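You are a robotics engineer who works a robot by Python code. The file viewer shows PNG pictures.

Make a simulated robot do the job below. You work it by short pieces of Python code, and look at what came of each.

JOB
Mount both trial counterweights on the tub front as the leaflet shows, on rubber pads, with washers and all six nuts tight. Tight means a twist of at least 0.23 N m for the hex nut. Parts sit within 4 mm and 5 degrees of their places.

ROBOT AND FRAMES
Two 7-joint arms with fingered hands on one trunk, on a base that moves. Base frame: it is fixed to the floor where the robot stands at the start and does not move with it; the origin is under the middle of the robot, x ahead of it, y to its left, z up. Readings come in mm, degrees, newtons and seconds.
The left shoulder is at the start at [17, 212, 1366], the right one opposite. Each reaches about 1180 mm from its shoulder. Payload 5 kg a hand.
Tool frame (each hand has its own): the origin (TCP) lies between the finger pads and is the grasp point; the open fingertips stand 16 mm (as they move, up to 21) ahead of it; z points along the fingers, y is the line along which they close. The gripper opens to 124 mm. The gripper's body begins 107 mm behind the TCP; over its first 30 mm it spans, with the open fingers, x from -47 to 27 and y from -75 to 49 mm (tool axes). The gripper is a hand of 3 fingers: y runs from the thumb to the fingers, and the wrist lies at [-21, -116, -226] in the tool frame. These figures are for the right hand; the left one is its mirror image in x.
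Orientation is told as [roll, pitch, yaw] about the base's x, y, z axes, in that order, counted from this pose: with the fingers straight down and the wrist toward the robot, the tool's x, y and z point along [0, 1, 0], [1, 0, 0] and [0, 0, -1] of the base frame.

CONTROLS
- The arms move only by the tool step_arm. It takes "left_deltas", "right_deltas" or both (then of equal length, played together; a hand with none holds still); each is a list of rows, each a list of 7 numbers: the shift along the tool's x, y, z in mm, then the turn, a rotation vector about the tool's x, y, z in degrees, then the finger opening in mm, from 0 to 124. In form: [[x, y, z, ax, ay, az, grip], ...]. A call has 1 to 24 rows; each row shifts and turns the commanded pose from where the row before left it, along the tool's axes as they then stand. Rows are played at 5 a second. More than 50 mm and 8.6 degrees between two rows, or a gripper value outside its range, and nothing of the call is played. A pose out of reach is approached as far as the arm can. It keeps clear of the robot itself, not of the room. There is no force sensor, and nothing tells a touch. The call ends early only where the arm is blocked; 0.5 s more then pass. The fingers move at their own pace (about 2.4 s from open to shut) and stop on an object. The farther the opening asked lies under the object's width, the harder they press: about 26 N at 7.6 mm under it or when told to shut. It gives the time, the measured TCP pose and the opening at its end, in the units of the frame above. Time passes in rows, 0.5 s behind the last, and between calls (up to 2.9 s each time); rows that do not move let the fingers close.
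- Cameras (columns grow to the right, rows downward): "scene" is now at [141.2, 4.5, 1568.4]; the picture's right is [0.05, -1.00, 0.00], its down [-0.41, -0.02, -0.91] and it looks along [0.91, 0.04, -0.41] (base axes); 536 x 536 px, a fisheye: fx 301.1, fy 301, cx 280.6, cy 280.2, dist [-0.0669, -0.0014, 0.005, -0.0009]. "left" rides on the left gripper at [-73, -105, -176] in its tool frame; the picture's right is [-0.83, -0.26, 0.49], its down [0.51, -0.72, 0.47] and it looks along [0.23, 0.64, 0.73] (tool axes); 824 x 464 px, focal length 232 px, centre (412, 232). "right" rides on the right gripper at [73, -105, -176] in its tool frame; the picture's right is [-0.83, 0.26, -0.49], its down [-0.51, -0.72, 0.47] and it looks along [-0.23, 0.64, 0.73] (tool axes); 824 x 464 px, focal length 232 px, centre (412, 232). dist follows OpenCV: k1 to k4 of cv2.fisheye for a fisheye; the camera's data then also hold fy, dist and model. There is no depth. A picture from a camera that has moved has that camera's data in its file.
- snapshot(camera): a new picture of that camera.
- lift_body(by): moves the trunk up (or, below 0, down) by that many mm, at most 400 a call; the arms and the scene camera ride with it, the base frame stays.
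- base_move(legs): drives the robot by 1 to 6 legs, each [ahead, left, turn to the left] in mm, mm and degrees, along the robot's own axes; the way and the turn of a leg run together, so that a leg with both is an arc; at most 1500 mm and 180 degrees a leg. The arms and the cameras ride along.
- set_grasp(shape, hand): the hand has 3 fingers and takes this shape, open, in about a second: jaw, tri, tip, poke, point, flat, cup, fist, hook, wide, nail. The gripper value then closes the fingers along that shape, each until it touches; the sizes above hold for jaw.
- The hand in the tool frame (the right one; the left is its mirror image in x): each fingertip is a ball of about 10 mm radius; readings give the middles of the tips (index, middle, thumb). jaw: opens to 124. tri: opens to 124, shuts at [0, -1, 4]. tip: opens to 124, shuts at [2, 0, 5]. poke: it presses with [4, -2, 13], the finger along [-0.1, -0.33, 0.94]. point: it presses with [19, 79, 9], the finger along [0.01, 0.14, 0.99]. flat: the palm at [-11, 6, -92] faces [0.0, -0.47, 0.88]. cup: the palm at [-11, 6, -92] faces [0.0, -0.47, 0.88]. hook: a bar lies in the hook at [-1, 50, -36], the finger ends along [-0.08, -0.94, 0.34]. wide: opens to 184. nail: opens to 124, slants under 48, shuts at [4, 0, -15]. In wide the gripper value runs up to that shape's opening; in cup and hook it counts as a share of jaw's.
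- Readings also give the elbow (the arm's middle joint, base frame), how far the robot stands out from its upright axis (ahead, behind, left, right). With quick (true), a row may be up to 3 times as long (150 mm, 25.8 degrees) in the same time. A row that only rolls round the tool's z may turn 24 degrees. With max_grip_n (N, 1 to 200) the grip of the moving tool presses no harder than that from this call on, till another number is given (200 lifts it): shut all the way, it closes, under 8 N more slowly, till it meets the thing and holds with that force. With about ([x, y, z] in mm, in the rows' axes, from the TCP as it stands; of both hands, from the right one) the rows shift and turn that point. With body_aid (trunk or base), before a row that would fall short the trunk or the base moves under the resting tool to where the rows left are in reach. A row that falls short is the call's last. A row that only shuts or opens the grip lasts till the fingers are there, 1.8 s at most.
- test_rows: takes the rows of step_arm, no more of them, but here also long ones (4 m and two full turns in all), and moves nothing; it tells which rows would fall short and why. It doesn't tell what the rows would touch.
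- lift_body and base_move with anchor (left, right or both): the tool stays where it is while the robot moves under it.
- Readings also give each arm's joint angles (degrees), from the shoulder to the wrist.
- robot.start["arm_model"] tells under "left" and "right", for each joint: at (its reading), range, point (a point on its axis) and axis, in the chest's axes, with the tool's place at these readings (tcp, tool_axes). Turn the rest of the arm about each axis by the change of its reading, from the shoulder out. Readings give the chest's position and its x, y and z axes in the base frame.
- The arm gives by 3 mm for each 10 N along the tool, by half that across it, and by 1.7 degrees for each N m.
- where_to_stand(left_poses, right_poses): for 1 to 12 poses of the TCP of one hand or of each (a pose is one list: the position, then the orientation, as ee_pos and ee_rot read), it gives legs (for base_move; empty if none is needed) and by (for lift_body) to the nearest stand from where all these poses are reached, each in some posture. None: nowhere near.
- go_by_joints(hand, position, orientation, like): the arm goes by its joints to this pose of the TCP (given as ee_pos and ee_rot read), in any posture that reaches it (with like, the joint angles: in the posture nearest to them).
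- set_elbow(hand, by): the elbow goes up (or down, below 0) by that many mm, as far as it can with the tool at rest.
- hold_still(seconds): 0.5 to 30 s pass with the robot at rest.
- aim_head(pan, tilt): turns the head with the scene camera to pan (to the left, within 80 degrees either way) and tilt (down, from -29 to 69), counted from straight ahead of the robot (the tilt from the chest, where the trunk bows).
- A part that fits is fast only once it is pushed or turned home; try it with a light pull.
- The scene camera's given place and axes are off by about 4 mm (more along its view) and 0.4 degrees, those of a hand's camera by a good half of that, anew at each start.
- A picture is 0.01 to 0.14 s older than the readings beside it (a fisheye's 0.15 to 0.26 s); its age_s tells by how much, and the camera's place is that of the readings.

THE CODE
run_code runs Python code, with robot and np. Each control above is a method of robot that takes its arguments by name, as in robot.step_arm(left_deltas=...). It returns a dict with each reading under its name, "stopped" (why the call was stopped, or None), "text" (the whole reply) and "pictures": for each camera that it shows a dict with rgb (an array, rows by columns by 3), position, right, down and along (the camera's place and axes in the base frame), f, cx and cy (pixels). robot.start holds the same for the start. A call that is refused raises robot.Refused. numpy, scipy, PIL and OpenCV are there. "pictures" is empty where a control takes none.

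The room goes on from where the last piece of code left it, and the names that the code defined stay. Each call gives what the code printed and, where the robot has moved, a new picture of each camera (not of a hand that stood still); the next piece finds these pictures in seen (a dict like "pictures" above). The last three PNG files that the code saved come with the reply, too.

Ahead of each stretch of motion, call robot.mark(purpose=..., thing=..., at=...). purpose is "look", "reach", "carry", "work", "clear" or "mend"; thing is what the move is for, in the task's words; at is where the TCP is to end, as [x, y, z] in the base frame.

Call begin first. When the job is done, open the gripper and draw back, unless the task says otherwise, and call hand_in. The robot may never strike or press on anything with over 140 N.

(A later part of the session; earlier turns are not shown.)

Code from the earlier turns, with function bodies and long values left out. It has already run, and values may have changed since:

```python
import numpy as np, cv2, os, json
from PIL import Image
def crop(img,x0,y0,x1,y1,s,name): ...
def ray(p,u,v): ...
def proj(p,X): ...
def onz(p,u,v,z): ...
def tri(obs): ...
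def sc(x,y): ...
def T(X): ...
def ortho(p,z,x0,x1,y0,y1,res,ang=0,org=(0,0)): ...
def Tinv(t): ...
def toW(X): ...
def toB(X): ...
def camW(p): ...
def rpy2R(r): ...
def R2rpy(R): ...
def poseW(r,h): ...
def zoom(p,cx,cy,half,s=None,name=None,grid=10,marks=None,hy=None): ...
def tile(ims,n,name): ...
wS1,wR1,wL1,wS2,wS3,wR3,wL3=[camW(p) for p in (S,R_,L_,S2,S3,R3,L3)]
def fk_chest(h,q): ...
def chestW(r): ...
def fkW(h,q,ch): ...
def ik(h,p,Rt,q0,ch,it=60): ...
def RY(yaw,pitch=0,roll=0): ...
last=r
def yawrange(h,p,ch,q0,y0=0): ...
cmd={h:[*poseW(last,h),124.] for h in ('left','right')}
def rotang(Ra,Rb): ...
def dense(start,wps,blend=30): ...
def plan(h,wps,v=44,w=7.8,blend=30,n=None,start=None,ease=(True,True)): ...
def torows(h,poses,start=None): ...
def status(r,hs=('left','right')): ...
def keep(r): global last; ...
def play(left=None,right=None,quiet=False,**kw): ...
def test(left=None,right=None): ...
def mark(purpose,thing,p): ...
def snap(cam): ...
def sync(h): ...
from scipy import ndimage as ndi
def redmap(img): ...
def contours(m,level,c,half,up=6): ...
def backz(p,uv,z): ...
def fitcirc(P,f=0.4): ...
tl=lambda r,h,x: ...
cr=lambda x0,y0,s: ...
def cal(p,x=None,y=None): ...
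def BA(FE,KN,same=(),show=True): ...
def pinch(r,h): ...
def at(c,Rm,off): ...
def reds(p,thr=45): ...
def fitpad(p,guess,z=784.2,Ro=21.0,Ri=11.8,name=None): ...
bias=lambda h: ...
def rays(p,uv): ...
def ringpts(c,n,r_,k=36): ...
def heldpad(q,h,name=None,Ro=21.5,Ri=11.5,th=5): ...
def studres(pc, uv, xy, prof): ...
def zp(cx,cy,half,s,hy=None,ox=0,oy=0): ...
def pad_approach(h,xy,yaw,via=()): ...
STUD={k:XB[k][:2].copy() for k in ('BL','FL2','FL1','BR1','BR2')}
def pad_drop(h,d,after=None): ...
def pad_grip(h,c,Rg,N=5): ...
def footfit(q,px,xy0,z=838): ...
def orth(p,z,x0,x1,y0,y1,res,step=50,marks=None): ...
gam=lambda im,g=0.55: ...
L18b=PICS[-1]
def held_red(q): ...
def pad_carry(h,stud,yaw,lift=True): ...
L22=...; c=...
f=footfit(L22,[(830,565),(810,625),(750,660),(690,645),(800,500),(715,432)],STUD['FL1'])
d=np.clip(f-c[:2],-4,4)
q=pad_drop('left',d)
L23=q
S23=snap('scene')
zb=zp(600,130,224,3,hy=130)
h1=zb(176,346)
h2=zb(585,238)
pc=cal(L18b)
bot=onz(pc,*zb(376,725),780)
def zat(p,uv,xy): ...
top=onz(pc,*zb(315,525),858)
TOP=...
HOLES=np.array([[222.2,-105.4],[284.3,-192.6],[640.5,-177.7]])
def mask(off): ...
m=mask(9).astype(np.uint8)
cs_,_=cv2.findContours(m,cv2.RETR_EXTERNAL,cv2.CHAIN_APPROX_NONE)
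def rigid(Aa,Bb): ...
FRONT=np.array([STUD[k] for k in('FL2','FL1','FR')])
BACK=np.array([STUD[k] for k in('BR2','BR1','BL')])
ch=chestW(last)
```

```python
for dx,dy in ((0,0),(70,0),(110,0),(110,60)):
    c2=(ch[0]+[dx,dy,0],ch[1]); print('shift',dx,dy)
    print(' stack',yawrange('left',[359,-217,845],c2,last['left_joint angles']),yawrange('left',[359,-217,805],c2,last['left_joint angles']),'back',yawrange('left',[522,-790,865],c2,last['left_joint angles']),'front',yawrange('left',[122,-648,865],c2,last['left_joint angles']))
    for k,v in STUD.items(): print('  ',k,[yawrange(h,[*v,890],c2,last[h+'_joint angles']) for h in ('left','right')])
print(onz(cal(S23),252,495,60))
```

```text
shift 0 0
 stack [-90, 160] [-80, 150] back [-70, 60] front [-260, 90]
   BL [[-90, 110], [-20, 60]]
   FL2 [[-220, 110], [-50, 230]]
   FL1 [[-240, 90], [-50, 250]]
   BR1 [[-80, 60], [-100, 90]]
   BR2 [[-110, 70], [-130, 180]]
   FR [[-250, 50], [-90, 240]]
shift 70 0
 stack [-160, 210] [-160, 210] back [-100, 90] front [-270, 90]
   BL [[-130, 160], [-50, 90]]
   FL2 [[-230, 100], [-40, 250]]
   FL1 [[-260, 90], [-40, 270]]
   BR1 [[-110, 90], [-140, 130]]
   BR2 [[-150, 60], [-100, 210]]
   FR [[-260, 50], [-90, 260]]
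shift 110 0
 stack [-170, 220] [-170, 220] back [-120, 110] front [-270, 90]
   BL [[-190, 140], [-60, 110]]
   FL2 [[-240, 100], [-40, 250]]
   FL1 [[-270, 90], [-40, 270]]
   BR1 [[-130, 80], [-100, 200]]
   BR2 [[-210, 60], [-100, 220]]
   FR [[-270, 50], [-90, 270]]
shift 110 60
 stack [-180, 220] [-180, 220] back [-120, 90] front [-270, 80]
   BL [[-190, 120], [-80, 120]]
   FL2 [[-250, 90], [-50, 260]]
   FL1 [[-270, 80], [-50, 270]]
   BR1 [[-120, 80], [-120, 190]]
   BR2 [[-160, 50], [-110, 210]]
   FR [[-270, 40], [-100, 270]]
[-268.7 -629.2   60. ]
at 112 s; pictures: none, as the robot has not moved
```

```python
G1=np.array([359,-217.]); Rg=RY(-105)
mark('reach','trial counterweight',[*G1,842])
before={h:poseW(last,h) for h in cmd}; bb={h:bias(h) for h in cmd}
r=robot.base_move(legs=[[90,0,0]]); keep(r); print(r['text'])
def resync(bb=None):
    for h in cmd:
        p,Rm=poseW(last,h); cmd[h][0]=p-(0 if bb is None else bb[h]); cmd[h][1]=Rm
resync(); BIAS={h:np.zeros(3) for h in cmd}
path=plan('left',[(cmd['left'][0]+[10,40,40],RY(-10),49),([*G1,935],Rg,100)],blend=50)
test(left=path)
r=play(left=path)
r=robot.set_grasp(shape='jaw',hand='left'); keep(r); status(r,['left']); cmd['left'][2]=124
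L24=snap('left'); S24=snap('scene')
Image.fromarray(np.hstack([gam(orth(p,858,150,700,-300,-40,0.6,step=25,marks=np.vstack([TOP,HOLES]))) for p in (L24,S24)])).save('a.png')
```

```text
t: 113.9
left_ee_pos: [1106.5, -379.4, 928.3]
left_ee_rot: [-0.4, -1.2, 40.9]
left_grip_width: 49.1
left_shape: nail
left_fingertips: [[-3.2, 35.1, -13.8], [12.5, -4.3, -57.1], [-1.3, -36.0, -14.8]]
left_joint angles: [22.9, 41.4, -31.0, 130.9, 17.2, -85.7, 46.5]
left_elbow: [581.5, -397.1, 1010.2]
right_ee_pos: [1514.3, -700.5, 991.0]
right_ee_rot: [0.2, -0.9, 41.0]
right_grip_width: 48.8
right_shape: nail
right_fingertips: [[3.3, 35.3, -14.7], [-13.0, -4.1, -56.7], [3.1, -34.2, -15.4]]
right_joint angles: [23.7, 26.2, 1.4, 118.9, 24.1, -92.3, 11.7]
right_elbow: [1219.5, -1082.9, 956.9]
trunk travel left (down, up): [-549.0, 15.0]
robot x, y, heading: [827.3, -865.0, 41.4]
stands out: [706.0, 260.0, 607.0, 506.0]
chest position: [824.0, -866.6, 1369.6]
chest axes: [[0.7379, 0.6511, -0.1776], [-0.6616, 0.7498, 0.0], [0.1332, 0.1175, 0.9841]]
head pan, tilt: [-0.1, 48.0]
16 rows: every row is in reach
left fingertips at the last pose, as now bent (base frame): [[975.0, -66.0, 949.0], [972.0, -24.0, 992.0], [945.0, -2.0, 950.0]]
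t117.6 left p [ 357.5 -216.7  935.5] rpy [   0.    0. -105.] dp [-1.5  0.3  0.5] dr [0.0, 0.0, 0.0] g 100.9 tips [[0.3, 60.1, 4.7], [12.5, -4.3, -57.1], [0.3, -60.9, 3.8]]
t118.5 left p [ 357.8 -217.   935.8] rpy [   0.    -0.1 -105. ] dp [-1.2 -0.   0.8] dr [-0.1, 0.03, -0.0] g 116.0 tips [[-9.2, 71.5, 3.9], [15.5, 68.6, 4.6], [-0.1, -72.3, 2.3]]
at 120 s; pictures: scene, right, left, a.png
```

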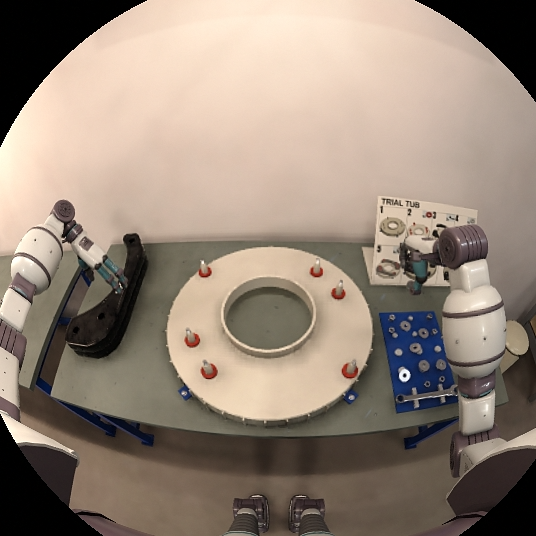

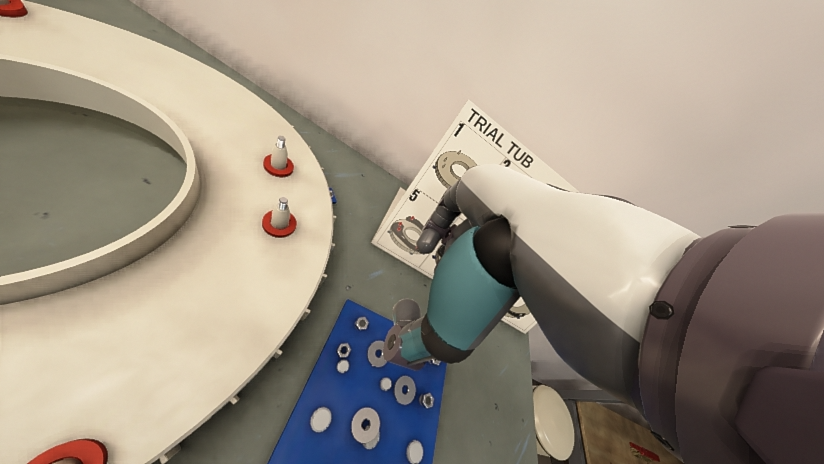

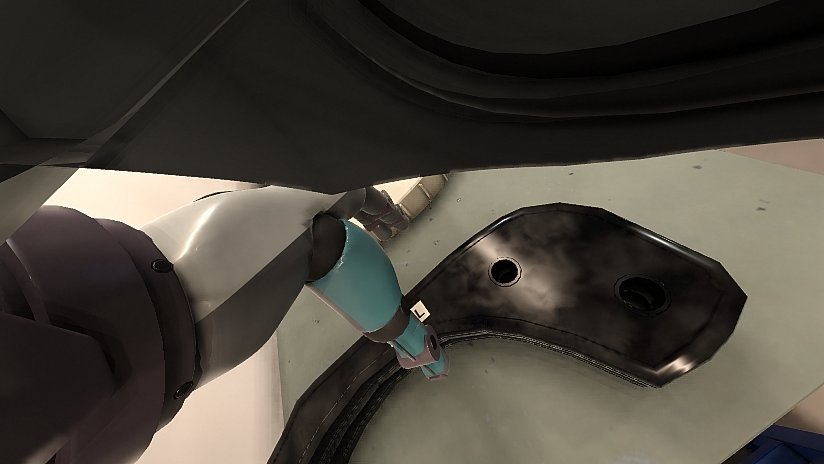

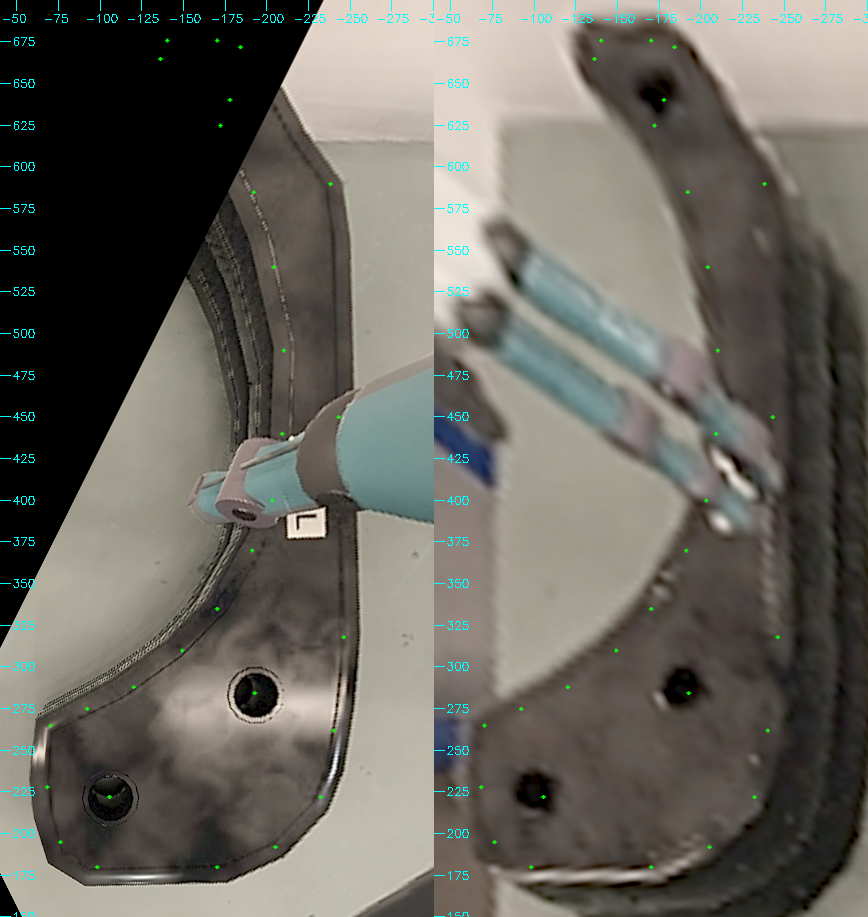

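```python
G1=np.array([356.5,-217.]); BIAS['left']=bias('left')
tgt=np.array([*G1,841.])-BIAS['left']
r=play(left=plan('left',[(tgt+[0,0,45],Rg,108),(tgt,Rg,104)],v=26,blend=10))
L25=snap('left'); r0=r
r=play(left=[[tgt,Rg,0]]*2,max_grip_n=200); r1=r
L26=snap('left'); S26=snap('scene')
mark('carry','trial counterweight',[521,-792,866])
r=play(left=[[tgt+[0,0,z],Rg,0] for z in (2,5,8,11,14,14)])
L27=snap('left'); S27=snap('scene')
tile([gam(zoom(p,108,298,66,5,hy=75)) for p in (S26,S27)],2,'a.png')
tile([gam(p['rgb']) for p in (L26,L27)],1,'b.png')
```

```text
t123.8 left p [ 356.6 -216.8  839.8] rpy [   0.    -0.1 -105. ] dp [-1.1  0.1 -0.4] dr [-0.1, 0.03, 0.0] g 104.9 tips [[-9.8, 61.2, 4.7], [14.9, 62.3, 4.9], [0.3, -62.6, 4.1]]
t126.1 left p [ 356.8 -216.6  839.3] rpy [   0.    -0.1 -105. ] dp [-0.9  0.3 -0.9] dr [-0.1, 0.03, 0.0] g 73.6 tips [[-8.0, 52.1, 4.9], [16.2, 45.0, 4.3], [-0.3, -46.3, 4.0]]
t127.5 left p [ 358.5 -216.1  845.6] rpy [   0.    -0.1 -105. ] dp [ 0.8  0.8 -8.6] dr [-0.1, 0.03, 0.0] g 68.9 tips [[-7.3, 52.1, 5.1], [16.9, 45.1, 5.5], [1.2, -44.2, 3.2]]
at 127 s; pictures: scene, left, a.png, b.png
```

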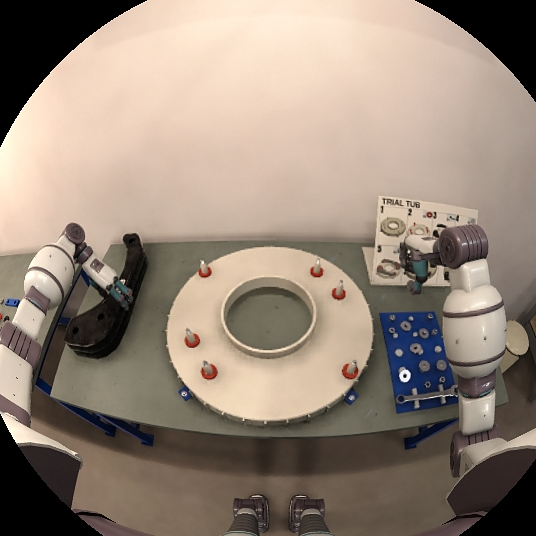

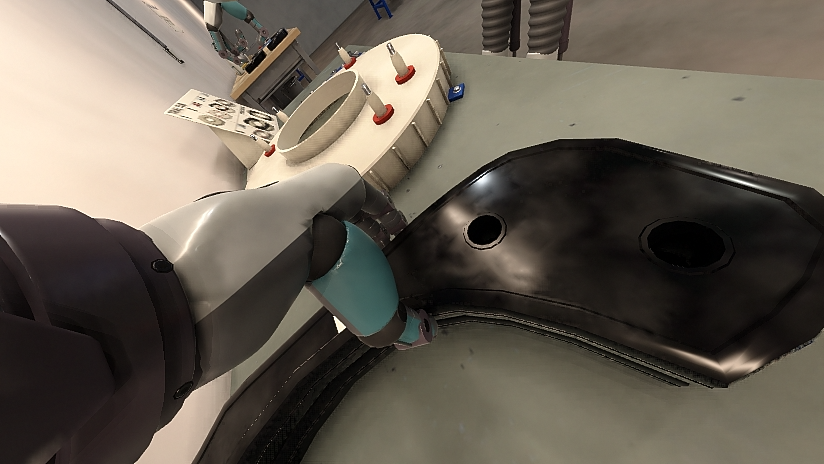

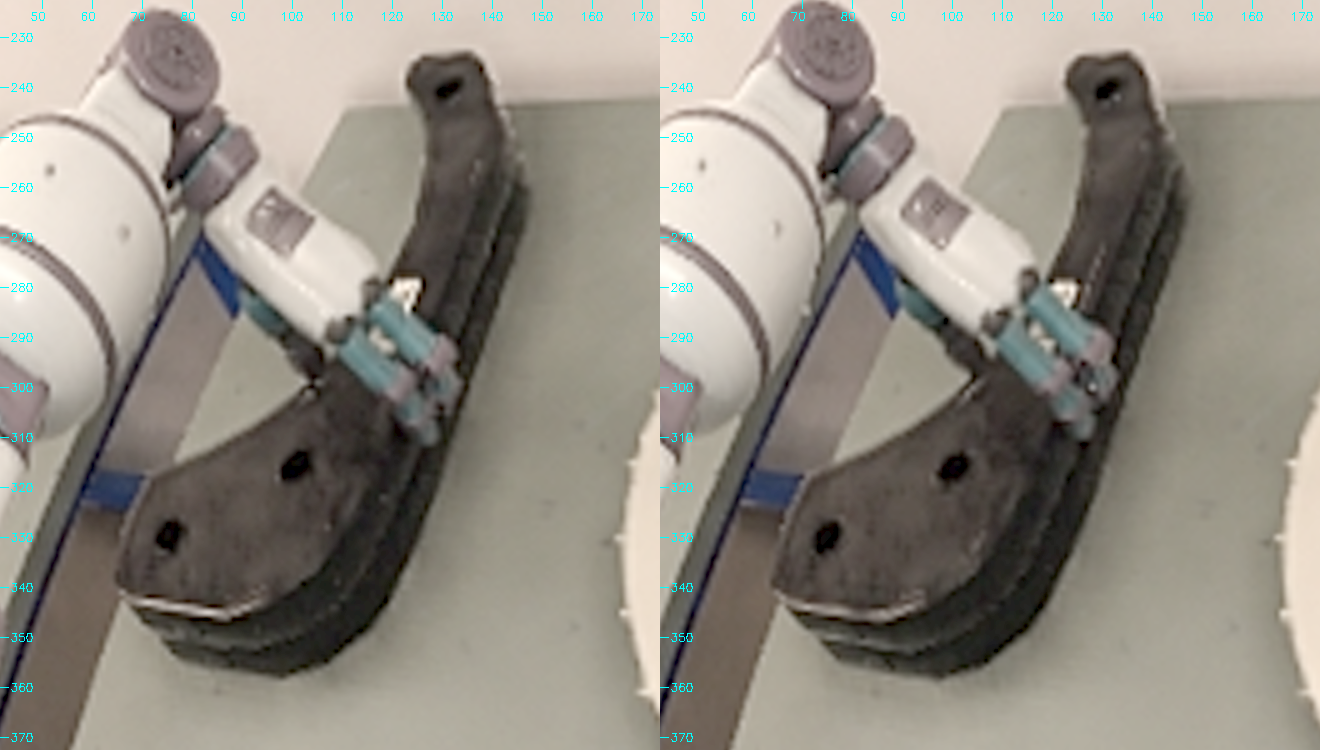

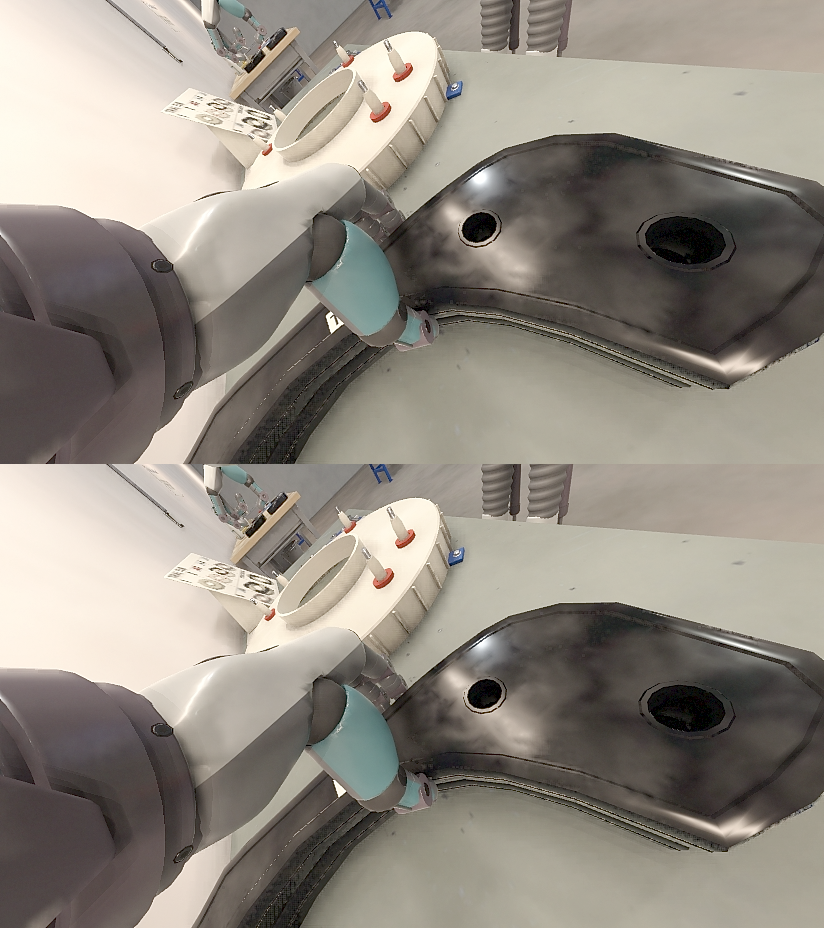

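```python
def darkhole(q,guess,z,rad=13,thr=None):
    # centre of the dark hole, from a top view at height z
    im=ortho(cal(q),z,guess[0]-25,guess[0]+25,guess[1]-25,guess[1]+25,0.25).astype(float).sum(-1)
    yy,xx=np.mgrid[-60:61,-60:61]; rr=np.hypot(xx,yy)*0.25
    k=((rr>rad)&(rr<rad+2)).astype(float); k/=k.sum(); k2=((rr<rad)&(rr>rad-2)).astype(float); k2/=k2.sum()
    sc_=cv2.filter2D(np.log(im+30),-1,k-k2)[50:150,50:150]; i,j=np.unravel_index(sc_.argmax(),sc_.shape)
    return np.array([guess[0]+25-(i+50)*.25,guess[1]+25-(j+50)*.25]),sc_.max()
for n_,q in (('L24',L24),('L25',L25),('L26',L26),('L27',L27)):
    print(n_,cal(q)['position'],[darkhole(q,h_,859) for h_ in HOLES[:2]])
tile([gam(orth(p,859,160,420,-280,-40,0.4,step=25,marks=np.vstack([TOP,HOLES]))) for p in (L26,L27)],2,'a.png')
```

```text
L24 [ 313.7  -93.3 1109.9] [(array([ 221.2, -106.4]), np.float64(0.5862512918258533)), (array([ 283.3, -192.8]), np.float64(2.066573237032196))]
L25 [ 314.8  -93.9 1013.7] [(array([ 222.9, -107.9]), np.float64(0.7742249638749225)), (array([ 284.3, -193.6]), np.float64(2.045092024016327))]
L26 [ 314.9  -93.6 1013.3] [(array([ 223.2, -108.2]), np.float64(0.7792960743487596)), (array([ 284.6, -193.8]), np.float64(2.0382320249253914))]
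L27 [ 315.2  -93.3 1020.2] [(array([ 221.4, -106.4]), np.float64(0.7652663478059655)), (array([ 282.8, -192.6]), np.float64(2.0114170377257916))]
at 127 s; pictures: a.png
```

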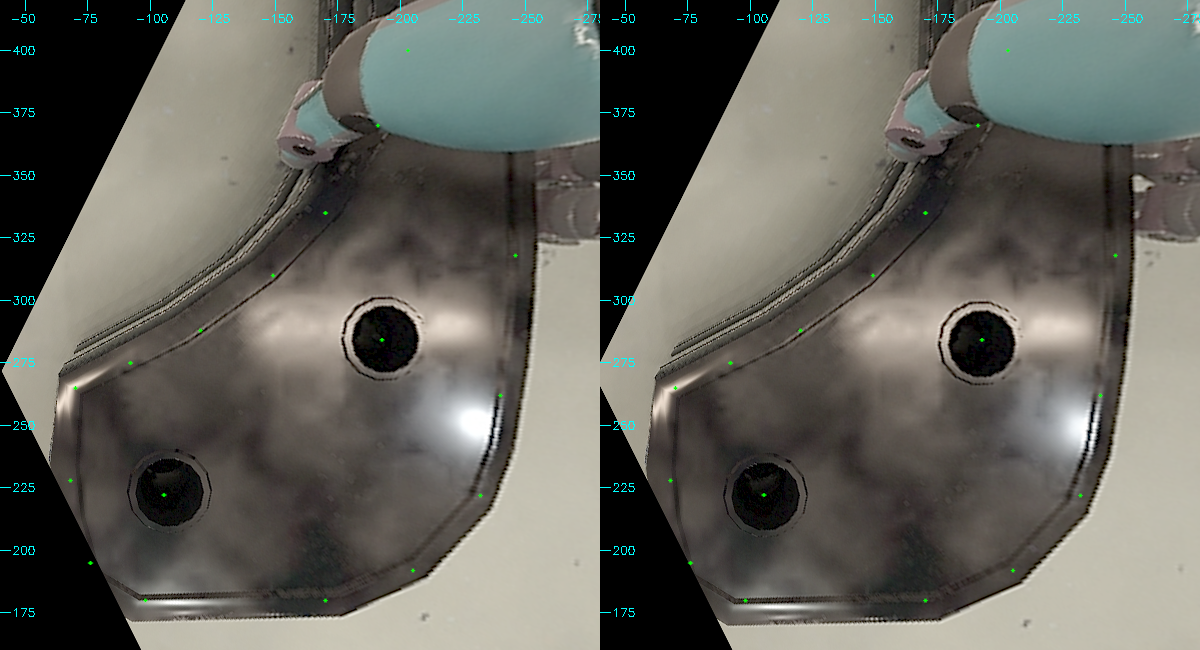

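```python
GW=np.array([230,-109.5]); GN=np.array([470,-227.5])
mark('mend','trial counterweight',[*GW,930])
p0=cmd['left'][0].copy(); Rg=cmd['left'][1]
r=play(left=[[p0-[0,0,4],Rg,0],[p0-[0,0,7],Rg,0],[p0-[0,0,7],Rg,100]],quiet=True); status(r,['left'])
path=plan('left',[(p0+[0,0,75],Rg,104),([*GW,930],RY(12),124)],blend=35)
r=play(left=path)
print(last['left_joint angles'])
ch=chestW(last); print(ch[0],last['robot x, y, heading'])
th,R2,t2=rigid(HOLES,FRONT)
for yb in (-450,-400,-350):
    c2=(ch[0]*[1,0,1]+[0,yb,0],ch[1]); print(yb)
    for h,g,yaw in (('left',GW,12),('right',GN,89)):
        q,e=ik(h,np.array([*g,833]),RY(yaw),last[h+'_joint angles'],c2,300); q2,e2=ik(h,np.array([*(R2@g+t2),930]),RY(yaw+th),q,c2,300)
        print(' ',h,q,round(e,1),q2,round(e2,1))
```

```text
t129.5 left p [ 358.4 -216.5  846.4] rpy [   0.    -0.1 -105. ] dp [ 0.6  0.4 -0.8] dr [-0.1, 0.03, 0.0] g 101.5 tips [[-8.3, 61.6, 5.2], [14.8, 60.0, 4.8], [0.2, -60.8, 3.4]]
t133.7 left p [ 229.5 -110.8  931.2] rpy [ 0.  -0.1 12.1] dp [-0.5 -1.3  1.2] dr [0.02, -0.1, 0.1] g 117.8 tips [[-7.8, 68.9, 5.3], [16.2, 70.6, 4.5], [-0.3, -71.9, 2.2]]
[7.5, 98.5, -32.3, 105.6, 51.0, -24.5, 56.3]
[-291.9 -754.6 1369.7] [827.4, -864.9, 41.4]
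-450
  left [ 17.3  61.8 -36.1 122.1  18.1 -65.6  65.7] 0.0 [ 56.5  31.8 -64.5 112.3  63.3 -65.6 -12.3] 0.0
  right [ 60.8  -7.9 -39.1  44.3  56.7 -70.8 -61.7] 0.0 [-12.   33.    8.  142.   22.1 -82.9  24.4] 18.2
-400
  left [ 19.6  56.1 -38.5 123.6  14.7 -71.7  65.7] 0.0 [ 57.7  26.3 -66.3 109.7  60.3 -66.4  -9.2] 0.0
  right [ 58.3  -3.4 -37.7  50.6  57.2 -73.8 -61.8] 0.0 [-15.3  33.8  16.2 141.3  28.6 -79.6  19.7] 0.0
-350
  left [ 21.9  50.4 -41.3 124.3  11.2 -77.4  65.8] 0.0 [ 58.8  20.7 -67.9 106.4  57.7 -66.9  -6.7] 0.0
  right [ 56.5   0.9 -36.2  55.4  58.2 -76.3 -62.6] 0.0 [-17.7  34.7  23.3 137.9  34.9 -76.7  14.8] 0.0
at 134 s; pictures: scene, left
```

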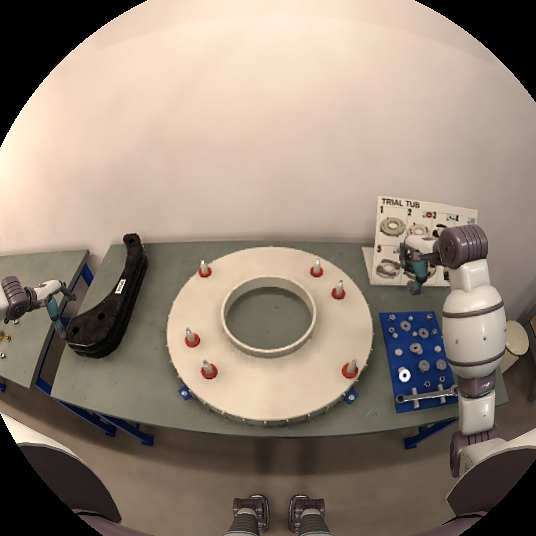

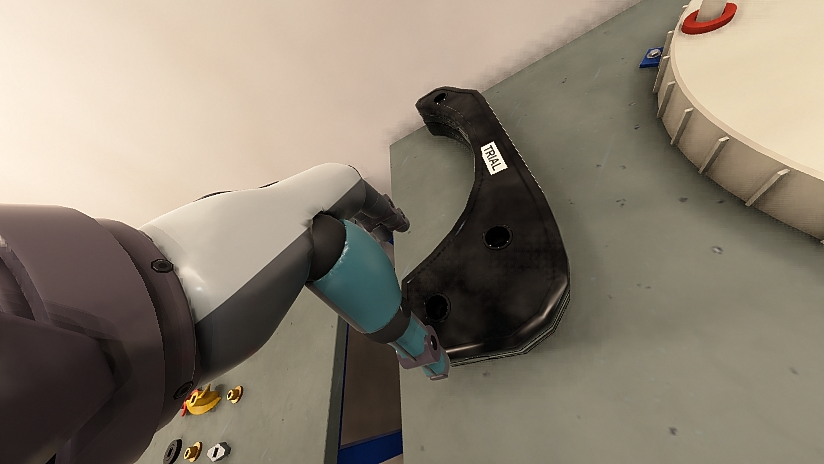

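```python
mark('reach','trial counterweight',[*GN,930])
r=robot.base_move(legs=[[-22,415,0]],anchor='left'); keep(r); print(r['text'])
bl=bias('left'); print('left offset from its aim',bl)
resync(); print(chestW(last)[0])
path=plan('right',[(np.array([400,-420,985.]),RY(55),70),([*GN,930],RY(89),80)],blend=80)
t=test(right=path)
```

```text
t: 142.2
left_ee_pos: [793.9, -41.2, 930.6]
left_ee_rot: [0.0, 0.0, 53.5]
left_grip_width: 117.8
left_shape: jaw
left_fingertips: [[-7.8, 68.9, 5.3], [16.2, 70.6, 4.5], [-0.3, -71.9, 2.2]]
left_joint angles: [30.2, 49.8, -38.5, 129.2, 19.4, -88.0, 62.9]
left_elbow: [276.8, -53.2, 1071.6]
right_ee_pos: [1225.1, -403.5, 991.1]
right_ee_rot: [0.2, -0.9, 41.4]
right_grip_width: 48.8
right_shape: nail
right_fingertips: [[3.3, 35.3, -14.7], [-13.0, -4.1, -56.7], [3.1, -34.2, -15.4]]
right_joint angles: [23.7, 26.2, 1.4, 118.9, 24.1, -92.3, 11.7]
right_elbow: [934.7, -788.7, 954.3]
trunk travel left (down, up): [-549.0, 15.0]
robot x, y, heading: [539.8, -575.7, 41.9]
stands out: [707.0, 260.0, 655.0, 505.0]
chest position: [536.8, -576.6, 1368.4]
chest axes: [[0.7326, 0.6567, -0.1789], [-0.6676, 0.7446, -0.0004], [0.1329, 0.1197, 0.9839]]
head pan, tilt: [-0.1, 48.0]
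left offset from its aim [-3.6 -2.5  0.6]
[-318.9 -347.4 1368.4]
14 rows: every row is in reach
right fingertips at the last pose, as now bent (base frame): [[1030.0, 56.0, 942.0], [1067.0, 36.0, 985.0], [1075.0, 2.0, 943.0]]
at 142 s; pictures: scene, right, left
```

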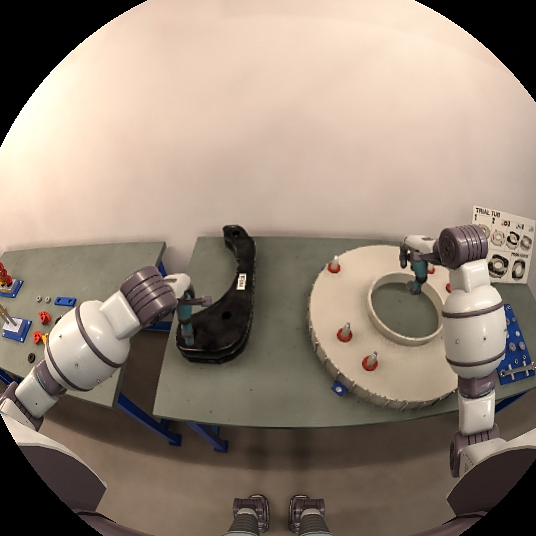

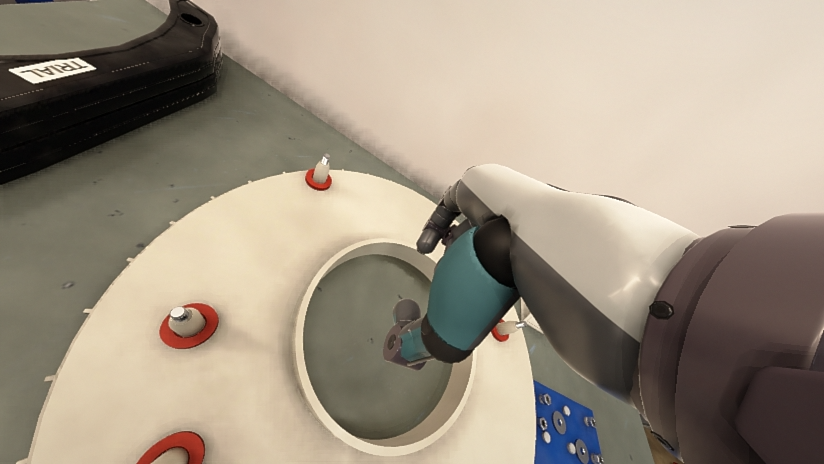

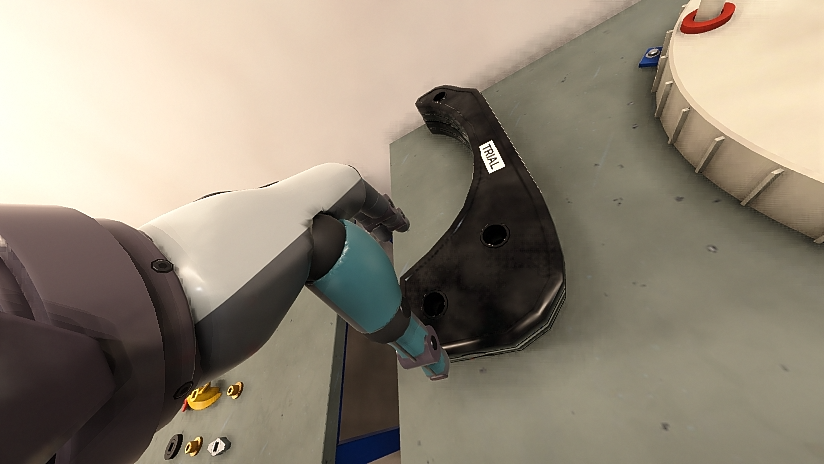

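```python
R28=snap('right')
r=play(right=path)
r=robot.set_grasp(shape='jaw',hand='right'); keep(r); cmd['right'][2]=124
r=robot.set_grasp(shape='wide',hand='left'); keep(r); cmd['left'][2]=184; status(r)
L29=snap('left'); R29=snap('right'); S29=snap('scene')
Image.fromarray(np.hstack([gam(orth(p,859,150,700,-300,-40,0.6,step=25,marks=np.vstack([TOP,HOLES]))) for p in (L29,R29,S29)])).save('a.png')
for n_,q in (('L',L29),('R',R29),('S',S29)): print(n_,[darkhole(q,h_,859) for h_ in HOLES])
```

```text
t145.7 right p [ 469.8 -229.1  929.4] rpy [ 0.1  0.2 88.8] dp [-0.2 -1.6 -0.6] dr [-0.2, 0.1, -0.2] g 78.5 tips [[0.2, 49.1, 5.3], [-13.0, -4.1, -56.7], [-0.1, -49.6, 4.6]]
t147.9 left p [ 226.6 -112.2  930.9] rpy [ 0.1  0.  12.5] dp [ 0.2 -0.2  0.3] dr [0.1, 0.02, -0.0] g 176.4 tips [[-8.2, 101.3, -19.5], [16.8, 98.1, -16.0], [-0.2, -101.8, -18.4]]
t147.9 right p [ 469.9 -229.8  929.2] rpy [ 0.1  0.2 88.8] dp [-0.1 -2.3 -0.8] dr [-0.2, 0.1, -0.2] g 117.3 tips [[9.3, 67.8, 5.2], [-16.2, 70.7, 5.1], [0.0, -71.6, 2.5]]
L [(array([ 221.2, -104.4]), np.float64(0.8269585028271966)), (array([ 282.8, -191.3]), np.float64(1.128354237813302)), (array([ 636.2, -176.9]), np.float64(0.8562462095117507))]
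R [(array([ 221.2, -102.7]), np.float64(0.6053814436883782)), (array([ 282.8, -190.1]), np.float64(0.7770886650478911)), (array([ 637.5, -175.9]), np.float64(0.4597838720404749))]
S [(array([ 222.7, -103.4]), np.float64(0.2915360994337927)), (array([ 285.1, -190.1]), np.float64(0.414456669799143)), (array([ 641.8, -175.9]), np.float64(0.2491108270858256))]
at 150 s; pictures: scene, right, left, a.png
```

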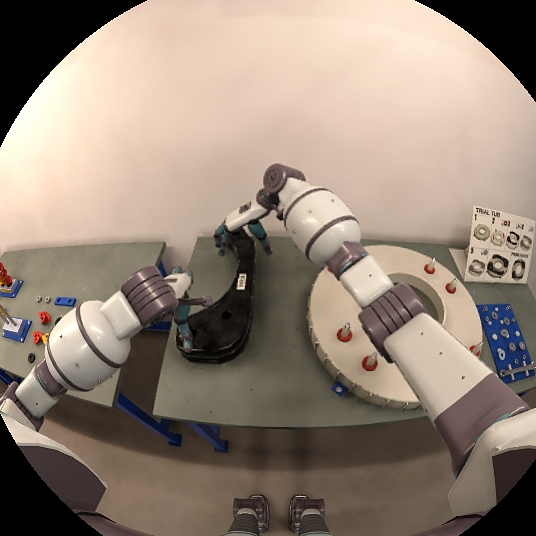

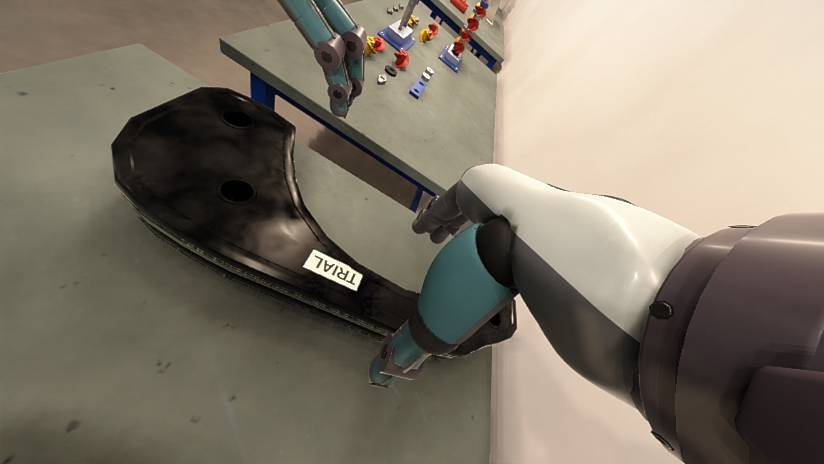

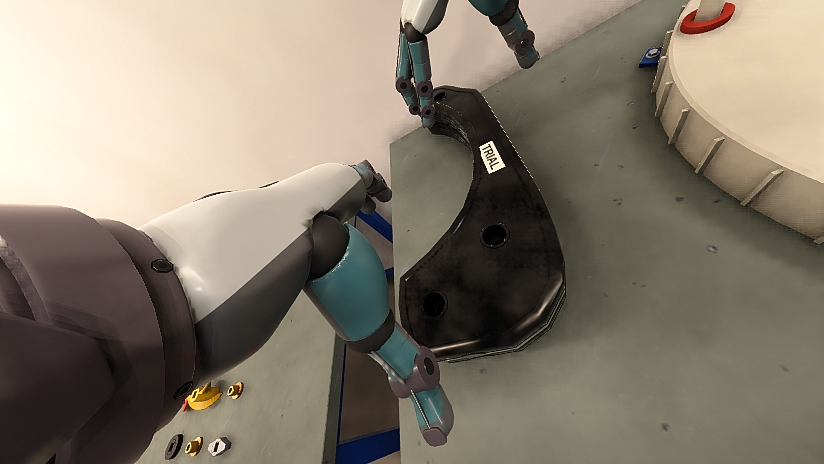

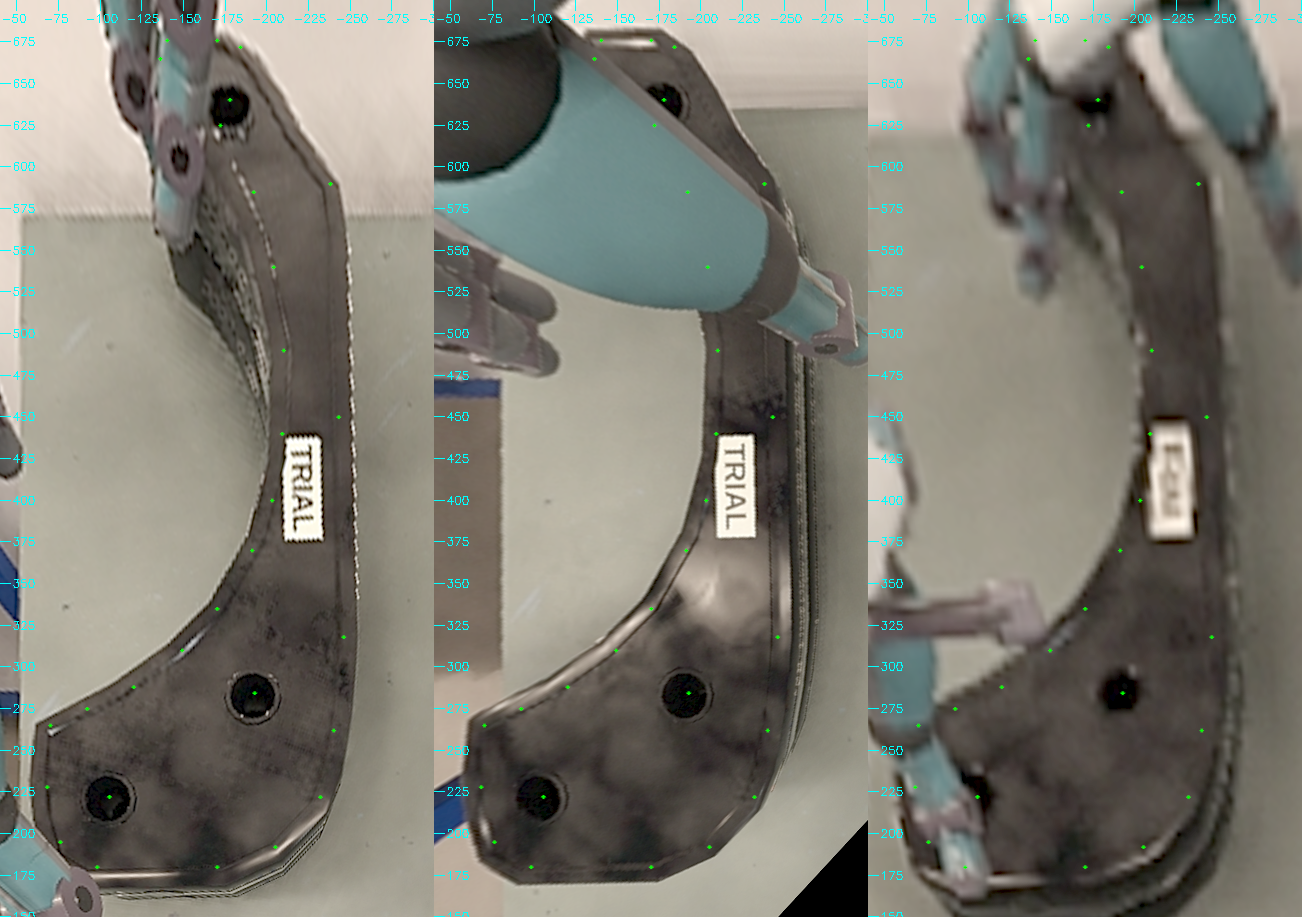

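```python
gw=GW+[-0.8,1.0]; gn=GN+[-1,0.7]
mark('reach','trial counterweight',[*gw,833])
tl_=np.array([*gw,833.])-bias('left')*[1,1,0.5]; tr_=np.array([*gn,833.5])-bias('right')*[1,1,0.5]
RL=RY(12); RR=RY(89)
pl=plan('left',[(tl_+[0,0,50],RL,150),(tl_,RL,144)],n=7,blend=10); pr=plan('right',[(tr_+[0,0,50],RR,84),(tr_,RR,76)],n=7,blend=10)
r=play(left=pl,right=pr)
def tips(r,h):
    p,Rm=poseW(r,h); return np.array(r[h+'_fingertips'])@Rm.T+p
print(tips(r,'left')); print(tips(r,'right'))
L30=snap('left'); R30=snap('right'); S30=snap('scene')
tile([gam(p['rgb']) for p in (L30,R30)],1,'a.png')
```

```text
t153.4 left p [ 229.5 -108.1  832.5] rpy [ 0.1  0.1 12. ] dp [ 0.5  0.2 -0.4] dr [0.08, 0.12, -0.0] g 147.3 tips [[-8.3, 79.3, -1.3], [16.0, 79.1, -1.3], [-0.1, -81.5, -3.2]]
t153.4 right p [ 470.1 -225.3  832.2] rpy [ 0.1  0.2 88.8] dp [ 1.  -0.7 -1.7] dr [-0.2, 0.1, -0.2] g 80.0 tips [[8.0, 48.2, 6.0], [-16.6, 47.1, 5.0], [-0.6, -50.9, 3.7]]
[[ 308.8  -99.7  833.6]
 [ 303.5  -76.   833.7]
 [ 149.8 -125.1  835.8]]
[[ 463.1 -176.9  826. ]
 [ 487.7 -178.6  827. ]
 [ 469.6 -276.2  828.7]]
at 153 s; pictures: scene, right, left, a.png
```

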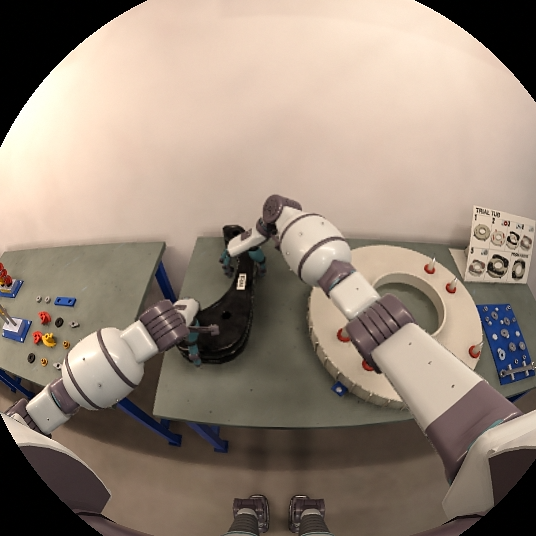

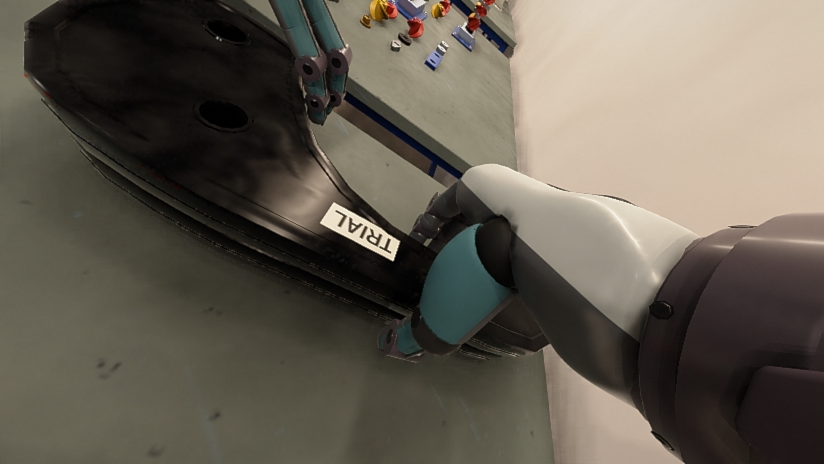

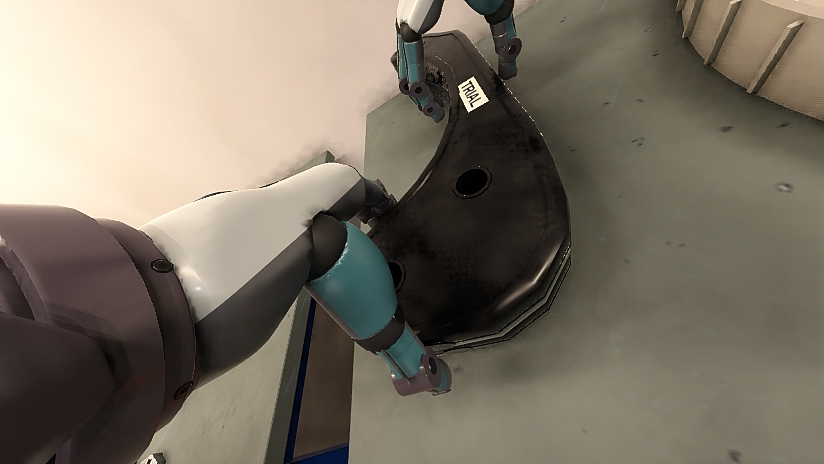

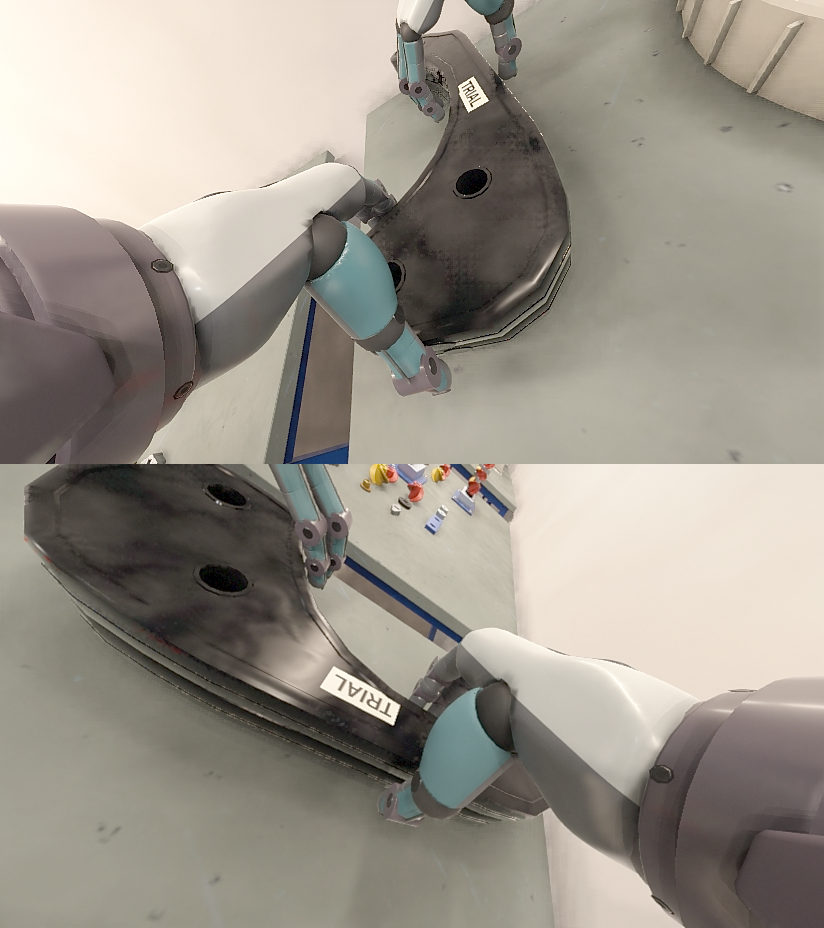

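```python
tr_=tr_+[0,0,1.5]
r=play(left=[[tl_,RL,0]]*3,right=[[tr_,RR,0]]*3,max_grip_n=200); rg=r
print(tips(r,'left')); print(tips(r,'right'))
L31=snap('left'); R31=snap('right'); S31=snap('scene')
th,R2,t2=rigid(HOLES,FRONT)
mark('carry','trial counterweight',[*(R2@gw+t2),857])
zs=(2,6,10,14,18,18)
r=play(left=[[tl_+[0,0,z],RL,0] for z in zs],right=[[tr_+[0,0,z],RR,0] for z in zs])
print(tips(r,'left')); print(tips(r,'right'))
L32=snap('left'); R32=snap('right'); S32=snap('scene')
tile([gam(p['rgb']) for p in (L31,R31,L32,R32)],2,'a.png')
```

```text
t154.5 left p [ 226.6 -108.9  833.4] rpy [-0.   0.2 12.2] dp [-2.3 -0.6  0.5] dr [-0.04, 0.2, 0.2] g 132.2 tips [[-9.3, 76.0, 0.0], [15.4, 69.1, 2.0], [-0.3, -72.5, -0.4]]
t154.5 right p [ 469.7 -224.9  833.4] rpy [ 0.   0.2 88.8] dp [ 0.6 -0.4 -2. ] dr [-0.2, 0.0, -0.2] g 52.2 tips [[7.7, 35.2, 5.3], [-16.0, 33.0, 5.2], [-0.4, -39.6, 4.2]]
[[ 302.9 -101.9  833.1]
 [ 290.9  -79.3  831.2]
 [ 155.8 -124.5  834.1]]
[[ 462.7 -189.6  828. ]
 [ 486.3 -192.3  828.1]
 [ 469.2 -264.5  829.3]]
t156.0 left p [ 229.7 -107.4  848.5] rpy [ 0.2 -0.9 12.4] dp [ 0.7  0.9 -2.4] dr [0.39, -0.84, 0.4] g 125.5 tips [[-7.8, 72.3, 2.9], [16.3, 65.1, 5.3], [-0.6, -69.7, 1.5]]
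t156.0 right p [ 472.4 -226.9  845.5] rpy [ 0.   0.  88.6] dp [ 3.4 -2.4 -7.9] dr [0.0, 0.0, -0.4] g 40.1 tips [[9.5, 29.2, 5.0], [-15.1, 29.9, 6.0], [-1.6, -36.7, 4.1]]
[[ 302.   -99.5  846.7]
 [ 289.8  -77.5  844.3]
 [ 161.7 -123.   845.9]]
[[ 463.6 -197.5  840.5]
 [ 488.3 -197.4  839.5]
 [ 473.1 -263.6  841.4]]
at 156 s; pictures: scene, right, left, a.png
```

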